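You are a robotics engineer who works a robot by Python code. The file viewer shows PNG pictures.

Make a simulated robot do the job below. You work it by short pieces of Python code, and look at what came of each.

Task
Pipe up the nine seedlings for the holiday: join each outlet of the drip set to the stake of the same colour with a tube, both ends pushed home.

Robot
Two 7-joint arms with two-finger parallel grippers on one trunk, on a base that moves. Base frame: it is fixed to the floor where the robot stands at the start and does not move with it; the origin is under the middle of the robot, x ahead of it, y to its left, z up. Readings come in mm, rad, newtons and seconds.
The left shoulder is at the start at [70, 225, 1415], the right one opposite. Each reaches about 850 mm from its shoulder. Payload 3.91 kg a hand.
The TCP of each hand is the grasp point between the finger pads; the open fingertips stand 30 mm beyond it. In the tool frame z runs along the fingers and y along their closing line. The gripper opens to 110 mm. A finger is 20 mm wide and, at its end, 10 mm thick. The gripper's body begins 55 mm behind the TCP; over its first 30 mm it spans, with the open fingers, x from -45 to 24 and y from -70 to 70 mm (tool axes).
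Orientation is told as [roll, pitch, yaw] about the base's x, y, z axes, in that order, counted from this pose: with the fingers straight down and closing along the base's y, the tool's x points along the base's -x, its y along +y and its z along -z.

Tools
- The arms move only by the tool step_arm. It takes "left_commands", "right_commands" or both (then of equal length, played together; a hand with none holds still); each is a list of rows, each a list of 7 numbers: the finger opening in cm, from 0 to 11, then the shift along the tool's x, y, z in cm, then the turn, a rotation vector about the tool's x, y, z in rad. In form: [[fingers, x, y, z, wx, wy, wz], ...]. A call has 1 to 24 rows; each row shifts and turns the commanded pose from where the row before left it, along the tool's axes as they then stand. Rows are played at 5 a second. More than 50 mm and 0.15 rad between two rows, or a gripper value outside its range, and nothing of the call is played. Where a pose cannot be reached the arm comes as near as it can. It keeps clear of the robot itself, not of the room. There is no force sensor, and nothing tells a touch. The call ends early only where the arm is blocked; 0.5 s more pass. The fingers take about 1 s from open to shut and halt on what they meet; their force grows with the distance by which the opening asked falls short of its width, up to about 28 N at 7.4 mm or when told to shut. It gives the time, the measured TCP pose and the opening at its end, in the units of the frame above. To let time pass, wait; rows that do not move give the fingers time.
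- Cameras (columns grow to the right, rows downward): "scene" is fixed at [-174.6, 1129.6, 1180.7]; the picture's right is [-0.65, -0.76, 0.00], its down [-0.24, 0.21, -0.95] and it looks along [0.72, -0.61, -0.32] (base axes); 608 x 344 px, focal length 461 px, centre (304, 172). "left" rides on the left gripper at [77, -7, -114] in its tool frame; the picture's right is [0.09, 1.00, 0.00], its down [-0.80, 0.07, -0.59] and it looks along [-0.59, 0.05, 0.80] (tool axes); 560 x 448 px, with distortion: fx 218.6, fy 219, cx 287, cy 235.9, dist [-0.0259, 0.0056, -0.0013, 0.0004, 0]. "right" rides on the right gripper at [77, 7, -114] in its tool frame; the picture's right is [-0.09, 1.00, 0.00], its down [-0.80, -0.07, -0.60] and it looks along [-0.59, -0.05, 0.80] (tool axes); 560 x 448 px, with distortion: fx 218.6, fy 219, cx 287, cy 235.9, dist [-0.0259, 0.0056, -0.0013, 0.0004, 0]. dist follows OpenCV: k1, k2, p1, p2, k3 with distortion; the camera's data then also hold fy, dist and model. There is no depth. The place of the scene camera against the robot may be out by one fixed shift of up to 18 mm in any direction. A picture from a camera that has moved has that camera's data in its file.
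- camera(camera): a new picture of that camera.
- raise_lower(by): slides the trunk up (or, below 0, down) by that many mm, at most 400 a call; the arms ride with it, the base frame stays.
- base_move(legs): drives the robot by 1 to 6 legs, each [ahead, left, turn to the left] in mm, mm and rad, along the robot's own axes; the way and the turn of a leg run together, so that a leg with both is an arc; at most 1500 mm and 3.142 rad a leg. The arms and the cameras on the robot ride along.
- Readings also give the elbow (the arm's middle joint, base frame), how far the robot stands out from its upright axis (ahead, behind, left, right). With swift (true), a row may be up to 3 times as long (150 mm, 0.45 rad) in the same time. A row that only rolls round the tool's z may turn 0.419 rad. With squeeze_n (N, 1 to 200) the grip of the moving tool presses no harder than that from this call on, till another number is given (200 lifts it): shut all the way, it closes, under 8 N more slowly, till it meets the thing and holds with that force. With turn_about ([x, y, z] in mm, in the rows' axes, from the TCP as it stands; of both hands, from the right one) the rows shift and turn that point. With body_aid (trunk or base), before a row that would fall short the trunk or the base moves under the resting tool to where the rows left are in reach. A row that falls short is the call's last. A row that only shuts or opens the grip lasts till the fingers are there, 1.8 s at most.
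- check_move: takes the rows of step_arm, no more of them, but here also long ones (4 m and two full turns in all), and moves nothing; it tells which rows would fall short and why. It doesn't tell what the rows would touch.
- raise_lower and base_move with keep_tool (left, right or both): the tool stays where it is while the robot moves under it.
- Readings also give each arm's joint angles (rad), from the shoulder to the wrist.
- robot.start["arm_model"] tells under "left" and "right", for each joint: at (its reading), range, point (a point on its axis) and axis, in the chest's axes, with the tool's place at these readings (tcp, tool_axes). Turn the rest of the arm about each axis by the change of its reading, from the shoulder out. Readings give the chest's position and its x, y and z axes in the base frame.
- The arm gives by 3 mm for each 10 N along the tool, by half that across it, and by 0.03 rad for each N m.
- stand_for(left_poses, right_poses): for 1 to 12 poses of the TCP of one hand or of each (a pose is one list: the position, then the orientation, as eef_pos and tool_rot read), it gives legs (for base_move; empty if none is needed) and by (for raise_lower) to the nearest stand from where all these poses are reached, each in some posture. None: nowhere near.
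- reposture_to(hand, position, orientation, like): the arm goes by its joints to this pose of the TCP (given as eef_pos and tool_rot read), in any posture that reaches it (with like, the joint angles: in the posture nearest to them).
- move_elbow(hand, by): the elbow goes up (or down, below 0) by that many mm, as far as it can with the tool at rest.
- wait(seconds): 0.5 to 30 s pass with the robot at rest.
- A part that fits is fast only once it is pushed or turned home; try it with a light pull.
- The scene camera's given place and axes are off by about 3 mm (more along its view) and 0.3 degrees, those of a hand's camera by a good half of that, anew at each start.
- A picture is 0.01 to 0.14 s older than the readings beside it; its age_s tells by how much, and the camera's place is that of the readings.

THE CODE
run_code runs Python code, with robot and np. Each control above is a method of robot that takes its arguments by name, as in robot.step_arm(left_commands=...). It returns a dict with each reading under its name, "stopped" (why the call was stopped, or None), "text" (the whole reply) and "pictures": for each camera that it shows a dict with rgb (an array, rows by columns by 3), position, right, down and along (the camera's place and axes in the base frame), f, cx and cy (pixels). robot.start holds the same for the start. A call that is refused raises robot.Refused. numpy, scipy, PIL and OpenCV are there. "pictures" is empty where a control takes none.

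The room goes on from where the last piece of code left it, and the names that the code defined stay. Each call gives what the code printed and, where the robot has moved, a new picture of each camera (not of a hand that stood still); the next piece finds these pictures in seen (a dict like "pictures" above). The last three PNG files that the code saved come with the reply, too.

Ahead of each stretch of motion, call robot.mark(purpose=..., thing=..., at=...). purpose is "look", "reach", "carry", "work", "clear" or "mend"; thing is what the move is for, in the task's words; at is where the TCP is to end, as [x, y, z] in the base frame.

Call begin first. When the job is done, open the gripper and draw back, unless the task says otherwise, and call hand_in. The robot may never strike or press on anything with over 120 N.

Request:
begin()

```text
The code runs in /workdir/runs/start0.
clock: 0.0
left_eef_pos: [343.7, 379.7, 1047.1]
left_tool_rot: [0.0, 0.003, 0.001]
left_gripper_width: 110.2
left_joint angles: [0.438, 1.461, -0.74, 2.04, -1.346, -0.227, 2.077]
left_elbow: [104.2, 520.1, 1379.0]
right_eef_pos: [443.5, 14.7, 1053.9]
right_tool_rot: [0.0, 0.003, 0.001]
right_gripper_width: 109.7
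right_joint angles: [0.232, -0.126, -0.579, 1.686, 0.066, -1.946, 0.529]
right_elbow: [154.0, -177.6, 1131.1]
trunk travel left (down, up): [-910.0, 30.0]
robot x, y, heading: [-0.1, -0.0, 0.001]
stands out: [494.0, 265.0, 594.0, 283.0]
chest position: [4.2, 2.8, 1414.5]
chest axes: [[1.0, 0.0, -0.003], [0.0, 1.0, -0.0021], [0.003, 0.0021, 1.0]]
at 0 s; pictures: scene, right, left
```

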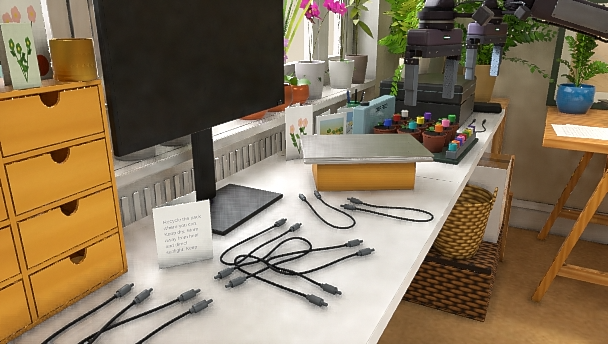

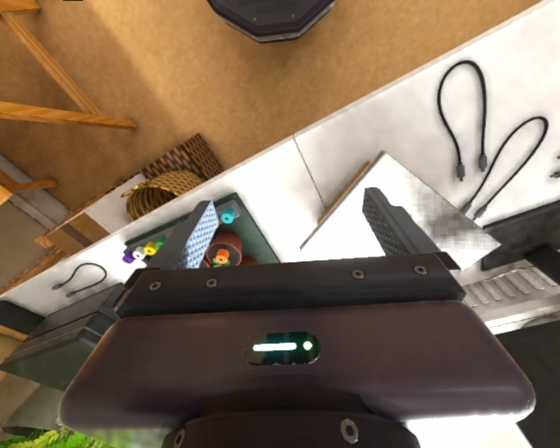

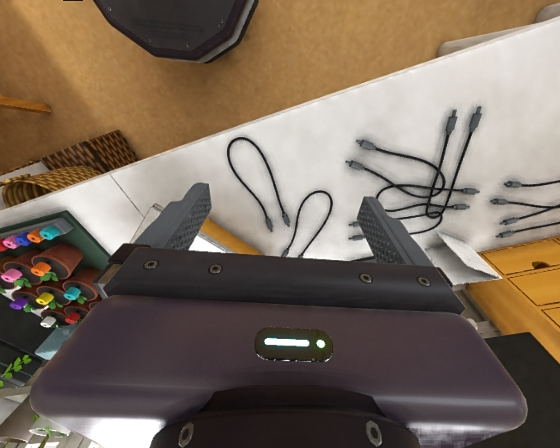

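```python
from PIL import Image
import cv2, json, os
print(os.getcwd())
st=robot.start
for k,v in st.items():
    if k!='pictures': print(k, v)
for c,p in st['pictures'].items():
    print(c,{k:v for k,v in p.items() if k!='rgb'})
def up(rgb,name,box=None,s=3):
    im=Image.fromarray(rgb)
    if box: im=im.crop(box)
    im=im.resize((im.width*s,im.height*s),Image.LANCZOS)
    im.save(name)
up(st['pictures']['scene']['rgb'],'a.png',s=3)
up(st['pictures']['left']['rgb'],'b.png',s=3)
up(st['pictures']['right']['rgb'],'c.png',s=3)
```

```text
/workdir/runs/start0
stopped None
text clock: 0.0
left_eef_pos: [343.7, 379.7, 1047.1]
left_tool_rot: [0.0, 0.003, 0.001]
left_gripper_width: 110.2
left_joint angles: [0.438, 1.461, -0.74, 2.04, -1.346, -0.227, 2.077]
left_elbow: [104.2, 520.1, 1379.0]
right_eef_pos: [443.5, 14.7, 1053.9]
right_tool_rot: [0.0, 0.003, 0.001]
right_gripper_width: 109.7
right_joint angles: [0.232, -0.126, -0.579, 1.686, 0.066, -1.946, 0.529]
right_elbow: [154.0, -177.6, 1131.1]
trunk travel left (down, up): [-910.0, 30.0]
robot x, y, heading: [-0.1, -0.0, 0.001]
stands out: [494.0, 265.0, 594.0, 283.0]
chest position: [4.2, 2.8, 1414.5]
chest axes: [[1.0, 0.0, -0.003], [0.0, 1.0, -0.0021], [0.003, 0.0021, 1.0]]
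clock 0.0
left_eef_pos [343.7, 379.7, 1047.1]
left_tool_rot [0.0, 0.003, 0.001]
left_gripper_width 110.2
left_joint angles [0.438, 1.461, -0.74, 2.04, -1.346, -0.227, 2.077]
left_elbow [104.2, 520.1, 1379.0]
right_eef_pos [443.5, 14.7, 1053.9]
right_tool_rot [0.0, 0.003, 0.001]
right_gripper_width 109.7
right_joint angles [0.232, -0.126, -0.579, 1.686, 0.066, -1.946, 0.529]
right_elbow [154.0, -177.6, 1131.1]
trunk travel left (down, up) [-910.0, 30.0]
robot x, y, heading [-0.1, -0.0, 0.001]
stands out [494.0, 265.0, 594.0, 283.0]
chest position [4.2, 2.8, 1414.5]
chest axes [[1.0, 0.0, -0.003], [0.0, 1.0, -0.0021], [0.003, 0.0021, 1.0]]
arm_model {'left': {'at': [0.43755, 1.46032, -0.74019, 2.04081, -1.34513, -0.22619, 2.07729], 'range': [[-1.15192, 2.96706], [-0.40143, 2.56563], [-2.56563, 2.56563], [0.03491, 2.51327], [-1.46608, 1.46608], [-2.00713, 2.00713], [-3.00197, 3.00197]], 'point': [[65.8, 152.0, 0.7], [65.8, 222.0, 0.9], [70.0, 311.5, -7.9], [99.0, 518.8, -34.3], [344.7, 388.8, -100.1], [336.9, 374.3, -173.3], [337.2, 374.5, -228.3]], 'axis': [[0.0, -1.0, -0.0021], [0.9045, -0.0009, 0.4265], [-0.047, -0.9941, 0.0977], [-0.297, -0.0794, -0.9516], [-0.4738, -0.8529, 0.2191], [-0.8745, 0.4851, -0.0027], [-0.0049, -0.0034, 1.0]], 'slides': [False, False, False, False, False, False, False], 'tcp': [337.9, 374.9, -363.3], 'tool_axes': [[-1.0, -0.0001, -0.0049], [-0.0001, 1.0, 0.0034], [0.0049, 0.0034, -1.0]]}, 'right': {'at': [0.233, -0.12514, -0.57875, 1.68546, 0.06632, -1.94674, 0.52814], 'range': [[-1.15192, 2.96706], [-0.40143, 2.56563], [-2.56563, 2.56563], [0.03491, 2.51327], [-1.46608, 1.46608], [-2.00713, 2.00713], [-3.00197, 3.00197]], 'point': [[65.8, -158.0, 0.1], [65.8, -228.0, -0.1], [86.7, -216.6, -86.9], [151.4, -179.1, -284.2], [376.2, -26.0, -196.7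], [436.3, 9.1, -168.8], [436.5, 9.3, -223.8]], 'axis': [[0.0, -1.0, -0.0021], [-0.9723, 0.0005, -0.2338], [0.2319, 0.1269, -0.9644], [0.5562, -0.8307, 0.0245], [0.3218, 0.1881, -0.9279], [0.5042, -0.8636, -0.0002], [0.005, 0.0032, -1.0]], 'slides': [False, False, False, False, False, False, False], 'tcp': [437.2, 9.7, -358.8], 'tool_axes': [[-1.0, -0.0002, -0.005], [-0.0002, 1.0, 0.0032], [0.005, 0.0032, -1.0]]}}
scene {'position': array([-174.6, 1129.6, 1180.7]), 'right': array([-0.6467, -0.7627,  0.    ]), 'down': array([-0.2428,  0.2059, -0.948 ]), 'along': array([ 0.723 , -0.6131, -0.3183]), 'f': 461.2, 'cx': 304.0, 'cy': 172.0, 'age_s': 0.065}
right {'position': array([ 365.2,   22. , 1167.8]), 'right': array([ 8.820e-02,  9.961e-01, -6.000e-04]), 'down': array([ 0.8006, -0.0705,  0.595 ]), 'along': array([ 0.5927, -0.053 , -0.8037]), 'f': 218.6, 'cx': 287.0, 'cy': 235.9, 'fy': 219.0, 'dist': array([-0.0259,  0.0056, -0.0013,  0.0004,  0.    ]), 'model': 'radial', 'age_s': 0.03}
left {'position': array([ 267.4,  372.1, 1162.6]), 'right': array([-8.840e-02,  9.961e-01, -2.000e-04]), 'down': array([0.8019, 0.0712, 0.5932]), 'along': array([ 0.5909,  0.0524, -0.805 ]), 'f': 218.6, 'cx': 287.0, 'cy': 235.9, 'fy': 219.0, 'dist': array([-0.0259,  0.0056, -0.0013,  0.0004,  0.    ]), 'model': 'radial', 'age_s': 0.051}
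at 0 s; pictures: a.png, b.png, c.png
```

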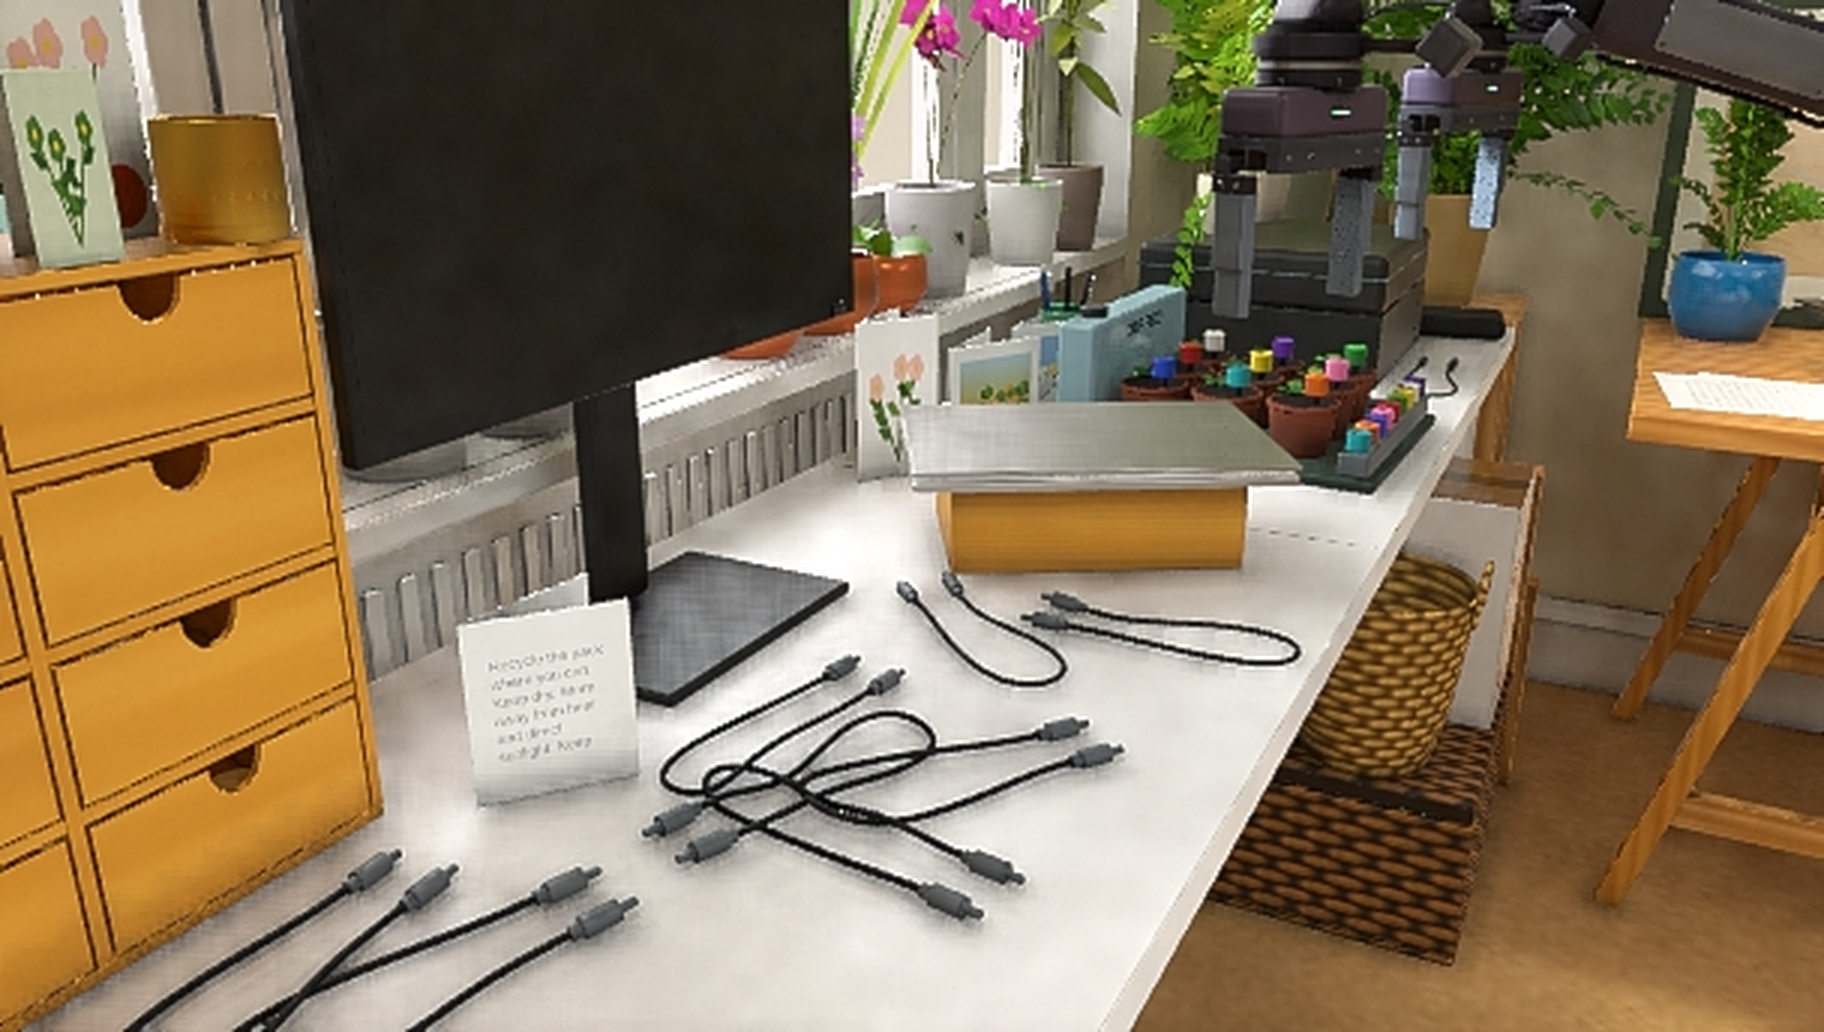

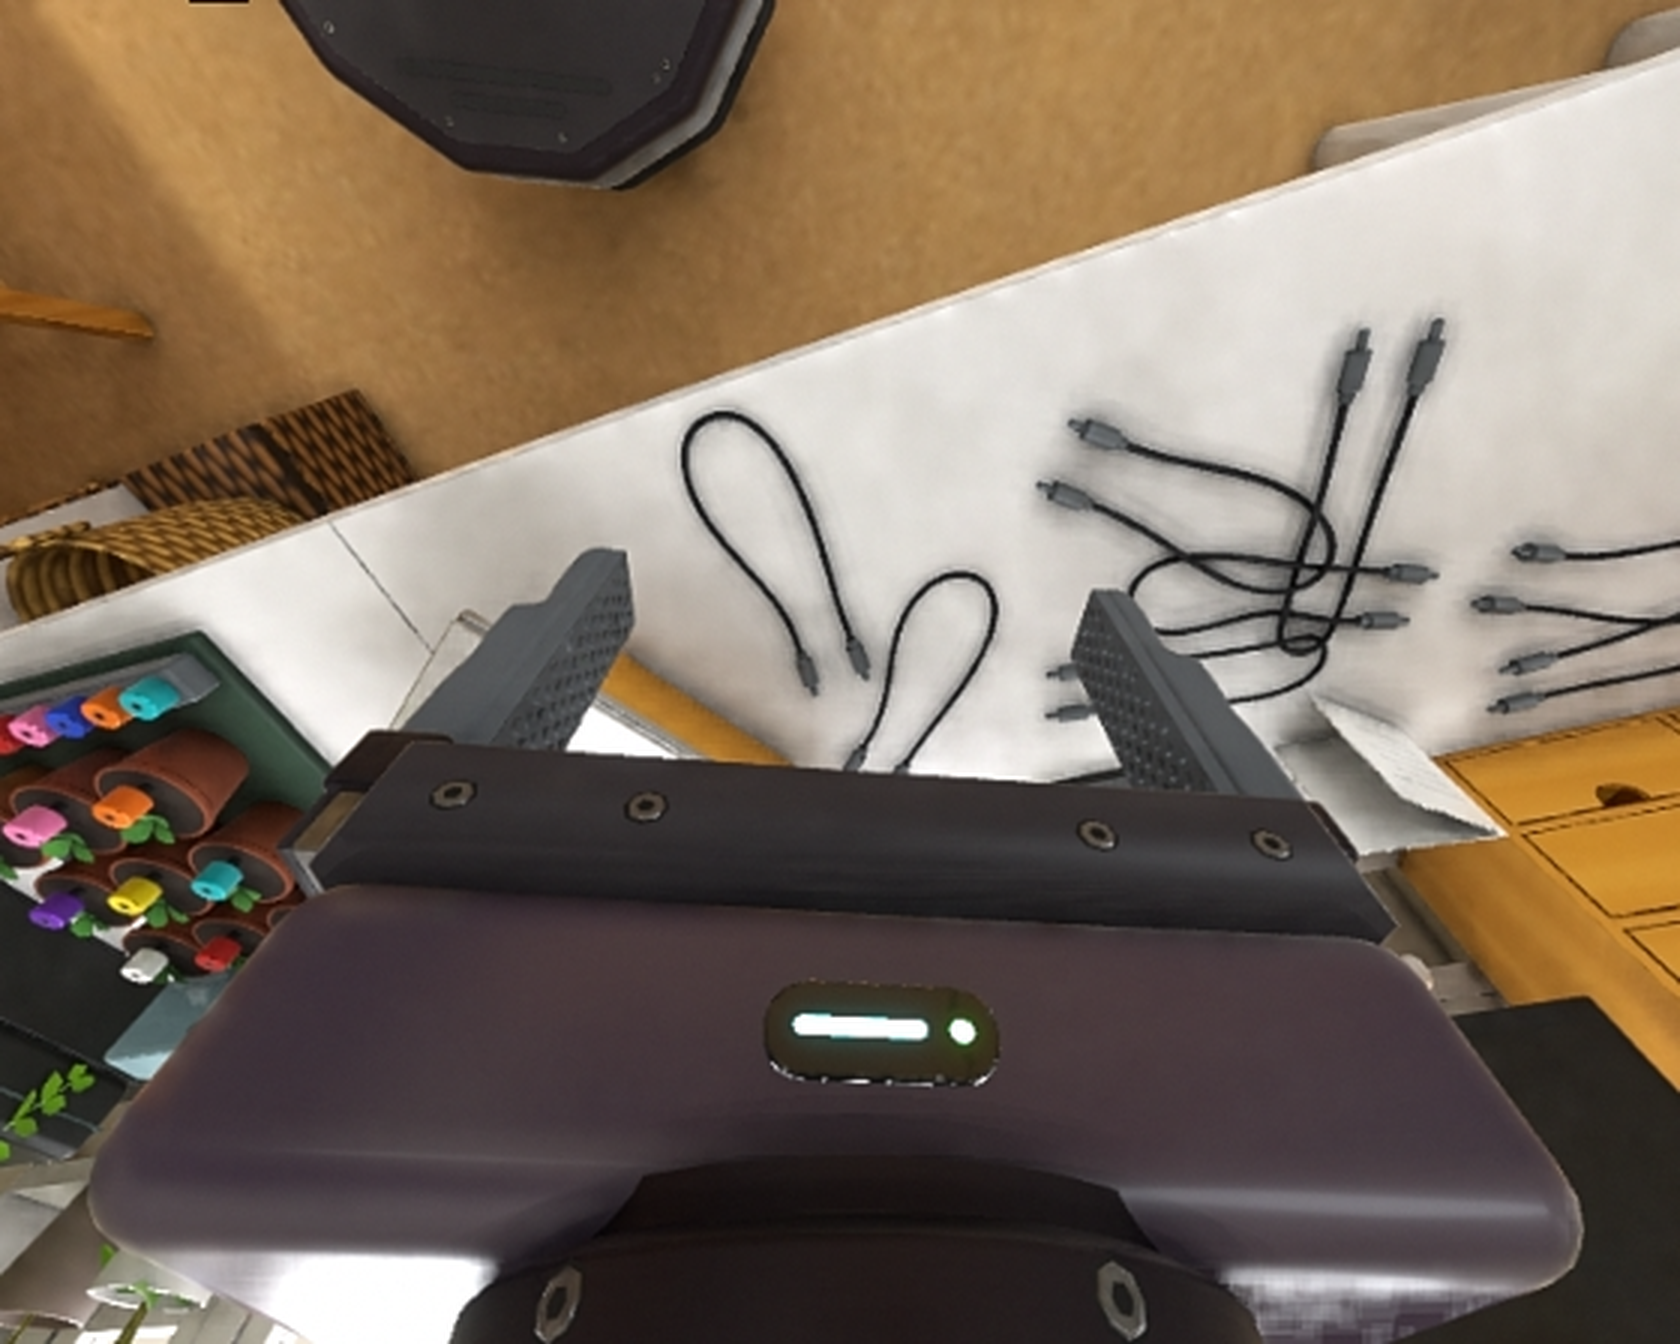

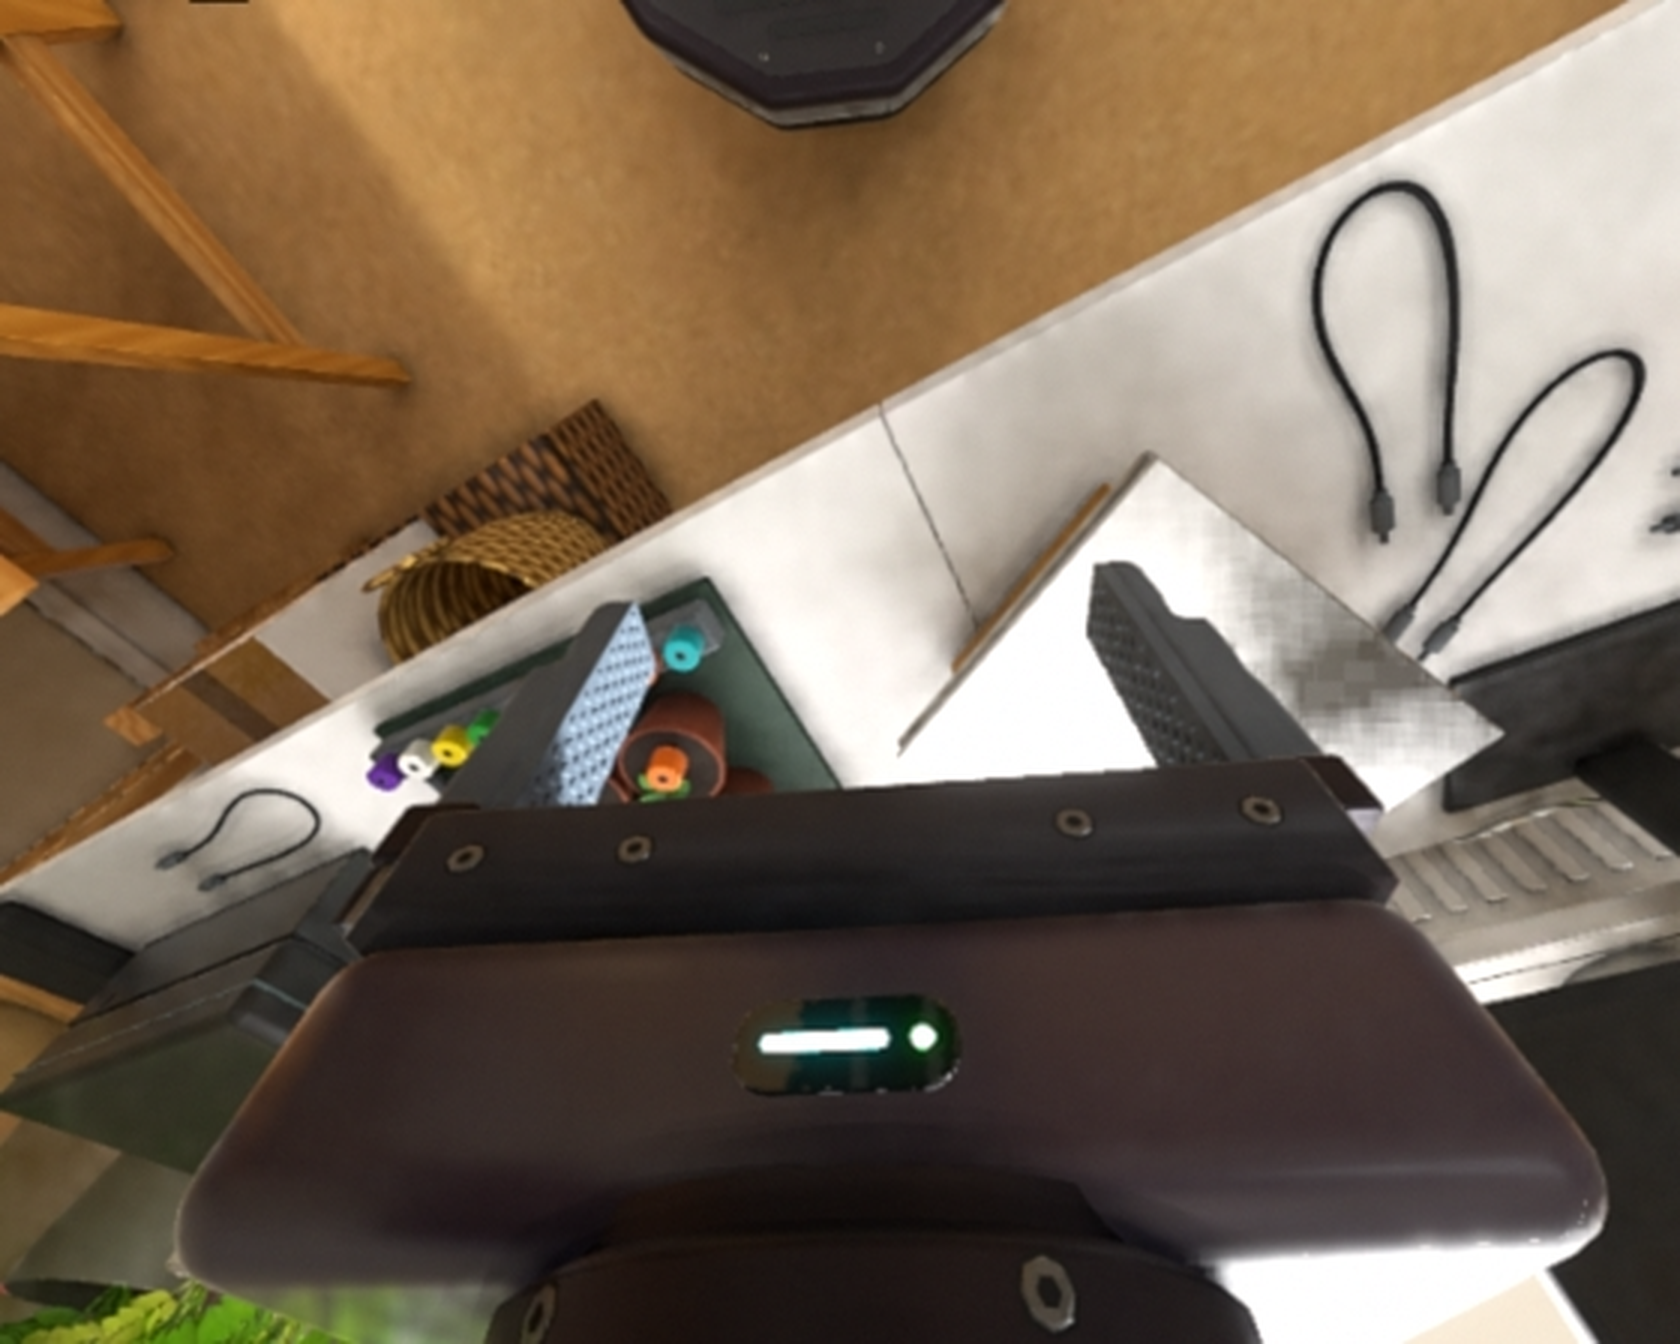

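```python
import time
from scipy.spatial.transform import Rotation as Rot
def ray(p,u,v):
    if 'dist' in p:
        K=np.array([[p['f'],0,p['cx']],[0,p['fy'],p['cy']],[0,0,1]])
        x,y=cv2.undistortPointsIter(np.array([[[u,v]]],float),K,np.array(p['dist'],float),None,None,(3,50,1e-9))[0,0]
    else:
        x,y=(u-p['cx'])/p['f'],(v-p['cy'])/p['f']
    d=x*np.array(p['right'])+y*np.array(p['down'])+np.array(p['along'])
    return np.array(p['position'],float),d/np.linalg.norm(d)
def proj(p,X):
    X=np.asarray(X,float); D=X-np.array(p['position'])
    z=D@np.array(p['along']); x=D@np.array(p['right'])/z; y=D@np.array(p['down'])/z
    if 'dist' in p:
        k1,k2,p1,p2,k3=p['dist']; r2=x*x+y*y; f=1+k1*r2+k2*r2*r2+k3*r2**3
        xd=x*f+2*p1*x*y+p2*(r2+2*x*x); yd=y*f+p1*(r2+2*y*y)+2*p2*x*y
        u=xd*p['f']+p['cx']; v=yd*p['fy']+p['cy']
    else:
        u=x*p['f']+p['cx']; v=y*p['f']+p['cy']
    u=np.where(z>0,u,-1e4); v=np.where(z>0,v,-1e4)
    return np.stack([u,v],-1)
def onz(p,u,v,z):
    o,d=ray(p,u,v); return o+d*(z-o[2])/d[2]
def tri(obs):
    A=np.zeros((3,3));b=np.zeros(3);R=[]
    for p,u,v in obs:
        o,d=ray(p,u,v); M=np.eye(3)-np.outer(d,d); A+=M;b+=M@o;R.append((o,M))
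    X=np.linalg.solve(A,b)
    return X,[round(float(np.linalg.norm(M@(X-o))),1) for o,M in R]
np.set_printoptions(precision=1,suppress=True,linewidth=160)
P0=st['pictures'];S,L,R_=P0['scene'],P0['left'],P0['right']
def q(u,v,s=3): return ((u+.5)/s-.5,(v+.5)/s-.5)
print(tri([(S,*q(1050,622)),(L,*q(807,668)),(R_,*q(1381,510))]))
print(tri([(S,*q(1068,604)),(L,*q(807,668)),(R_,*q(1381,510))]))
print(tri([(S,*q(1050,622)),(L,*q(857,655)),(R_,*q(1449,485))]))
print(tri([(S,*q(1097,757)),(L,*q(1102,434))]))
print(tri([(S,*q(950,900)),(L,*q(1427,360))]))
print('teal outlet',tri([(S,*q(1358,432)),(L,*q(138,703)),(R_,*q(681,656))]))
print('orange stake',tri([(S,*q(1316,376)),(L,*q(112,812)),(R_,*q(661,774))]))
print('seam',tri([(L,*q(331,522)),(R_,*q(882,410))]))
```

```text
(array([550.9, 358.6, 734.1]), [6.2, 5.9, 2.1])
(array([542.7, 352.3, 748.4]), [4.8, 5.0, 3.0])
(array([528.1, 389.4, 748.4]), [3.6, 4.9, 2.8])
(array([354.6, 524.7, 750.5]), [0.8, 0.8])
(array([298.5, 700.4, 748.5]), [1.7, 1.7])
teal outlet (array([ 578. , -112.4,  805.7]), [5.1, 7.0, 2.9])
orange stake (array([ 644.4, -131.9,  848.1]), [7.8, 7.2, 3.9])
seam (array([457.8,  25.8, 734. ]), [0.3, 0.3])
at 0 s; pictures: none, as the robot has not moved
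```

```python
def ortho(p,z,xr,yr,s=1.0,grid=100,ang=0.0,org=(0,0)):
    # image: up = +x' , left = +y' in a frame turned by ang about org
    H=int((xr[1]-xr[0])*s);W=int((yr[1]-yr[0])*s)
    xs=xr[1]-(np.arange(H)+.5)/s; ys=yr[1]-(np.arange(W)+.5)/s
    X,Y=np.meshgrid(xs,ys,indexing='ij')
    c,sn=np.cos(ang),np.sin(ang)
    Pw=np.stack([org[0]+c*X-sn*Y,org[1]+sn*X+c*Y,np.full_like(X,z)],-1)
    uv=proj(p,Pw).astype(np.float32)
    im=cv2.remap(p['rgb'],uv[...,0],uv[...,1],cv2.INTER_CUBIC)
    im=np.ascontiguousarray(im)
    if grid:
        ov=im.copy()
        for x in range(int(np.ceil(xr[0]/grid))*grid,int(xr[1]),grid):
            r=int((xr[1]-x)*s); cv2.line(ov,(0,r),(W,r),(0,120,255),1); cv2.putText(im,str(x),(2,r-2),0,.45,(255,0,0),1);cv2.putText(ov,str(x),(2,r-2),0,.45,(255,0,0),1)
        for y in range(int(np.ceil(yr[0]/grid))*grid,int(yr[1]),grid):
            cc=int((yr[1]-y)*s); cv2.line(ov,(cc,0),(cc,H),(0,120,255),1); cv2.putText(im,str(y),(cc+2,12),0,.45,(255,0,0),1);cv2.putText(ov,str(y),(cc+2,12),0,.45,(255,0,0),1)
        im=cv2.addWeighted(im,.65,ov,.35,0)
    return im
def save(im,n): Image.fromarray(im).save(n)
save(ortho(L,742,(0,1100),(-700,1300),.9),'a.png')
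save(ortho(R_,742,(0,1100),(-900,1100),.9),'b.png')
save(ortho(S,742,(0,1100),(-700,1300),.9),'c.png')
for p,u,v in [(L,0,630),(L,331,522),(L,1000,280),(L,1679,55),(R_,0,890),(R_,882,410),(R_,1650,5)]:
    print(onz(p,*q(u,v),738))
```

```text
[ 564.7 -260.6  738. ]
[455.8  29.  738. ]
[283.2 449.2 738. ]
[165.5 749.5 738. ]
[ 843.4 -947.3  738. ]
[457.2  25.8 738. ]
[313.4 391.3 738. ]
at 0 s; pictures: a.png, b.png, c.png
```

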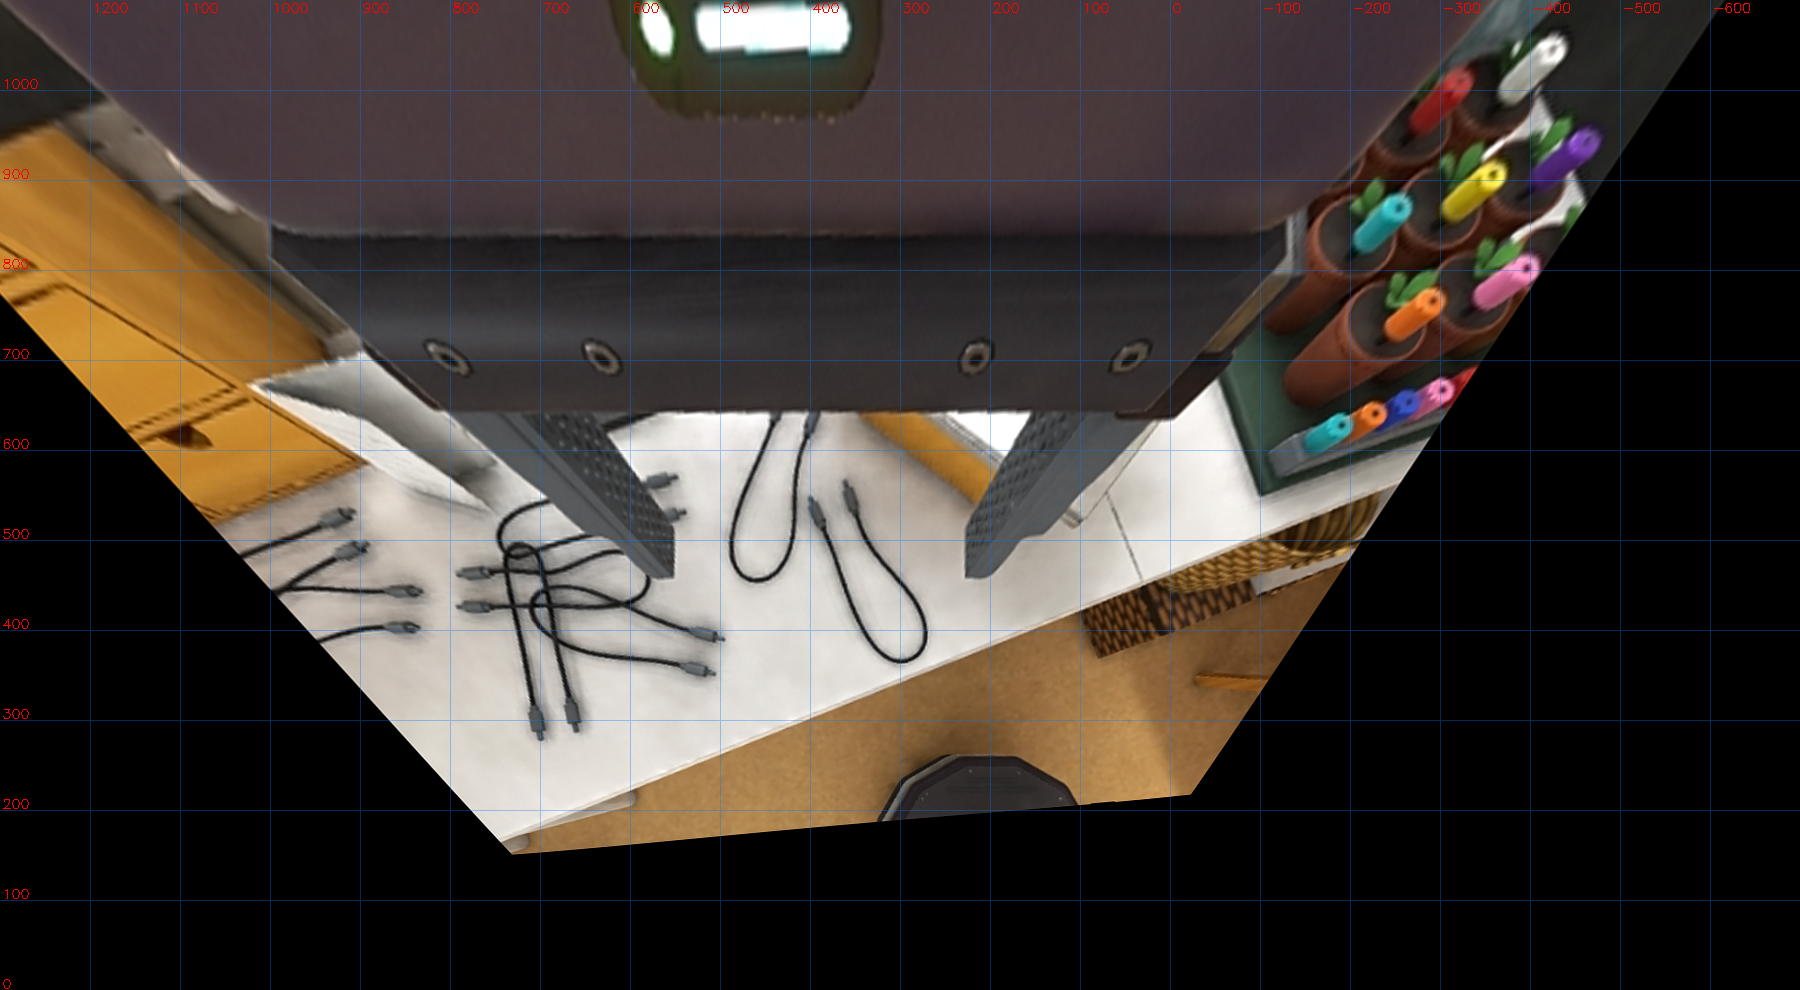

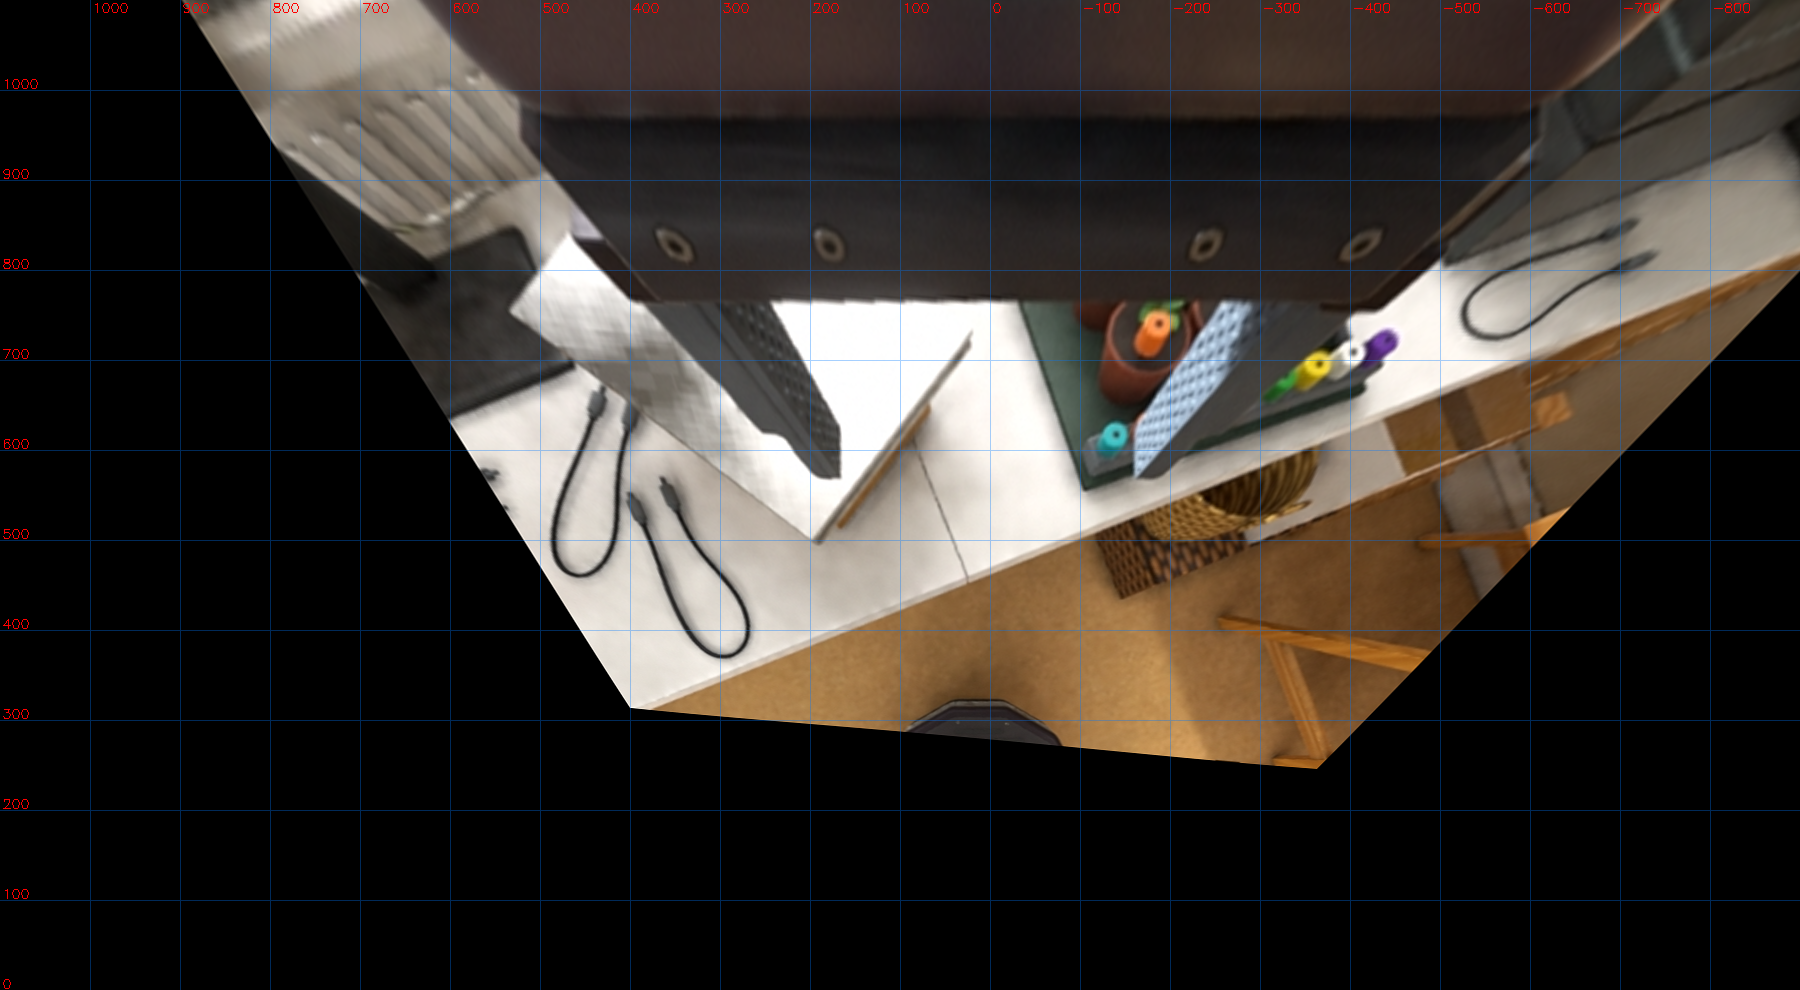

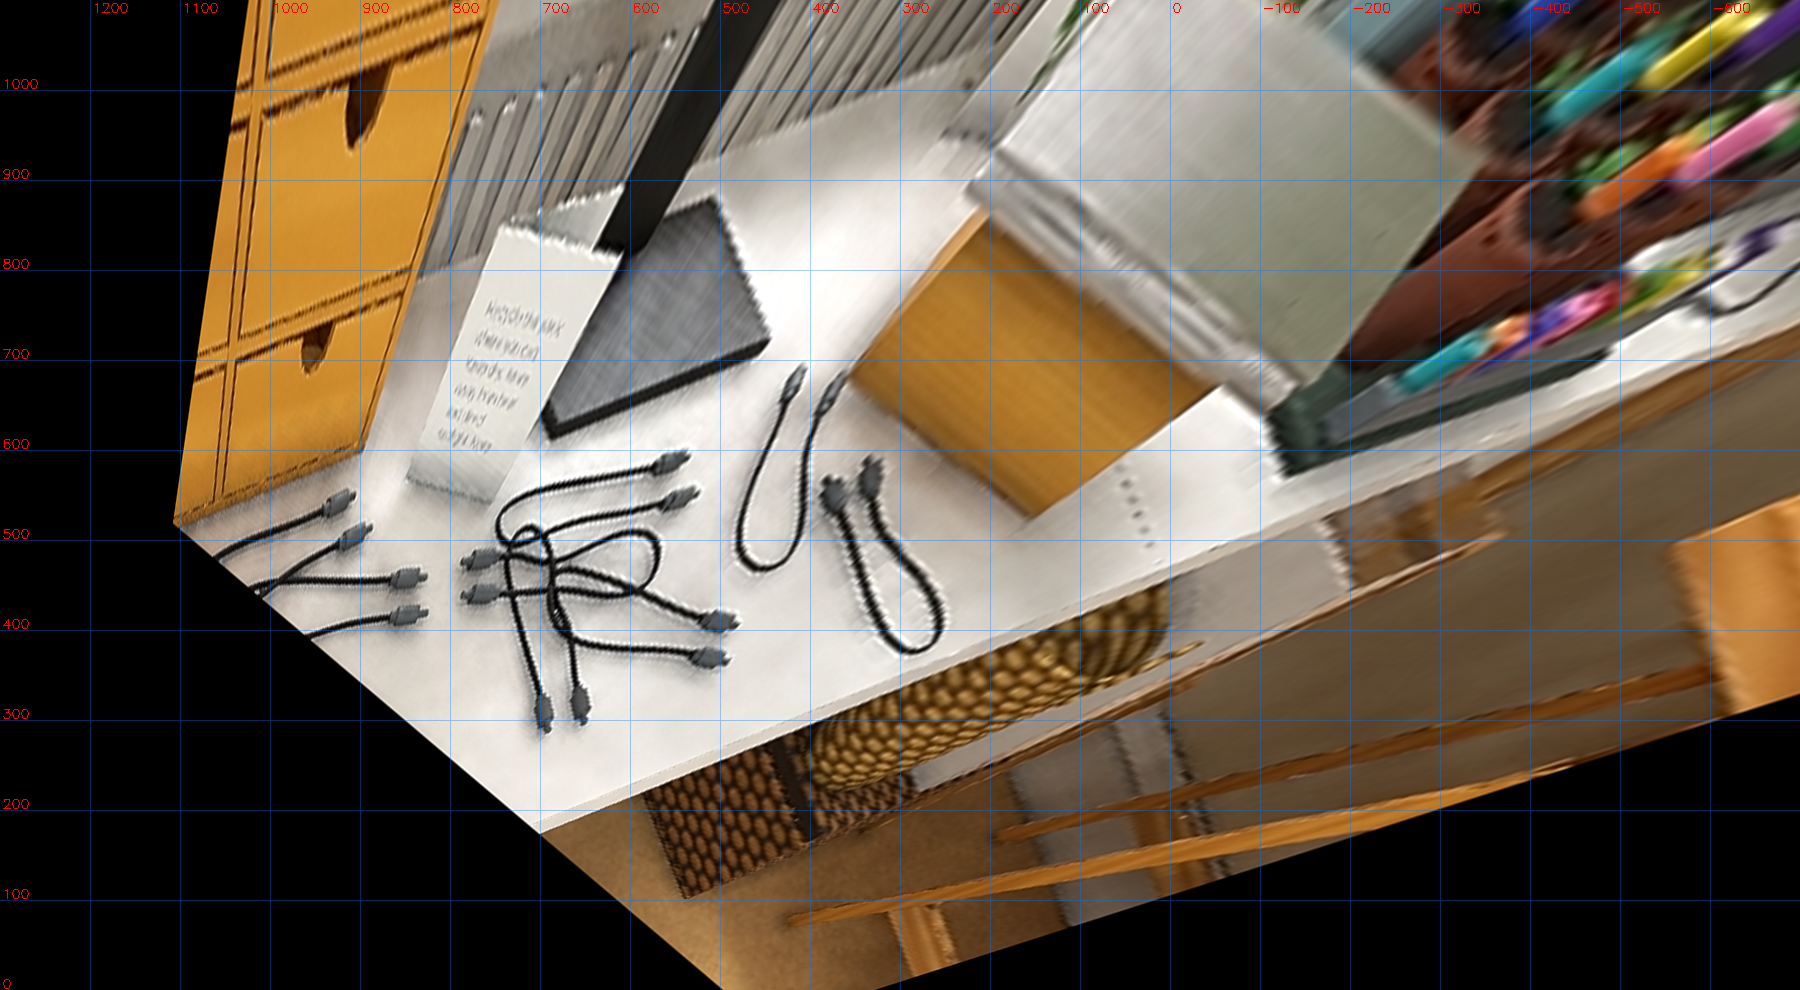

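```python
up(S['rgb'],'a.png',(345,85,505,175),10)
up(L['rgb'],'b.png',(0,200,130,370),8)
up(R_['rgb'],'c.png',(30,180,290,310),6)
```

```text
at 0 s; pictures: a.png, b.png, c.png
```

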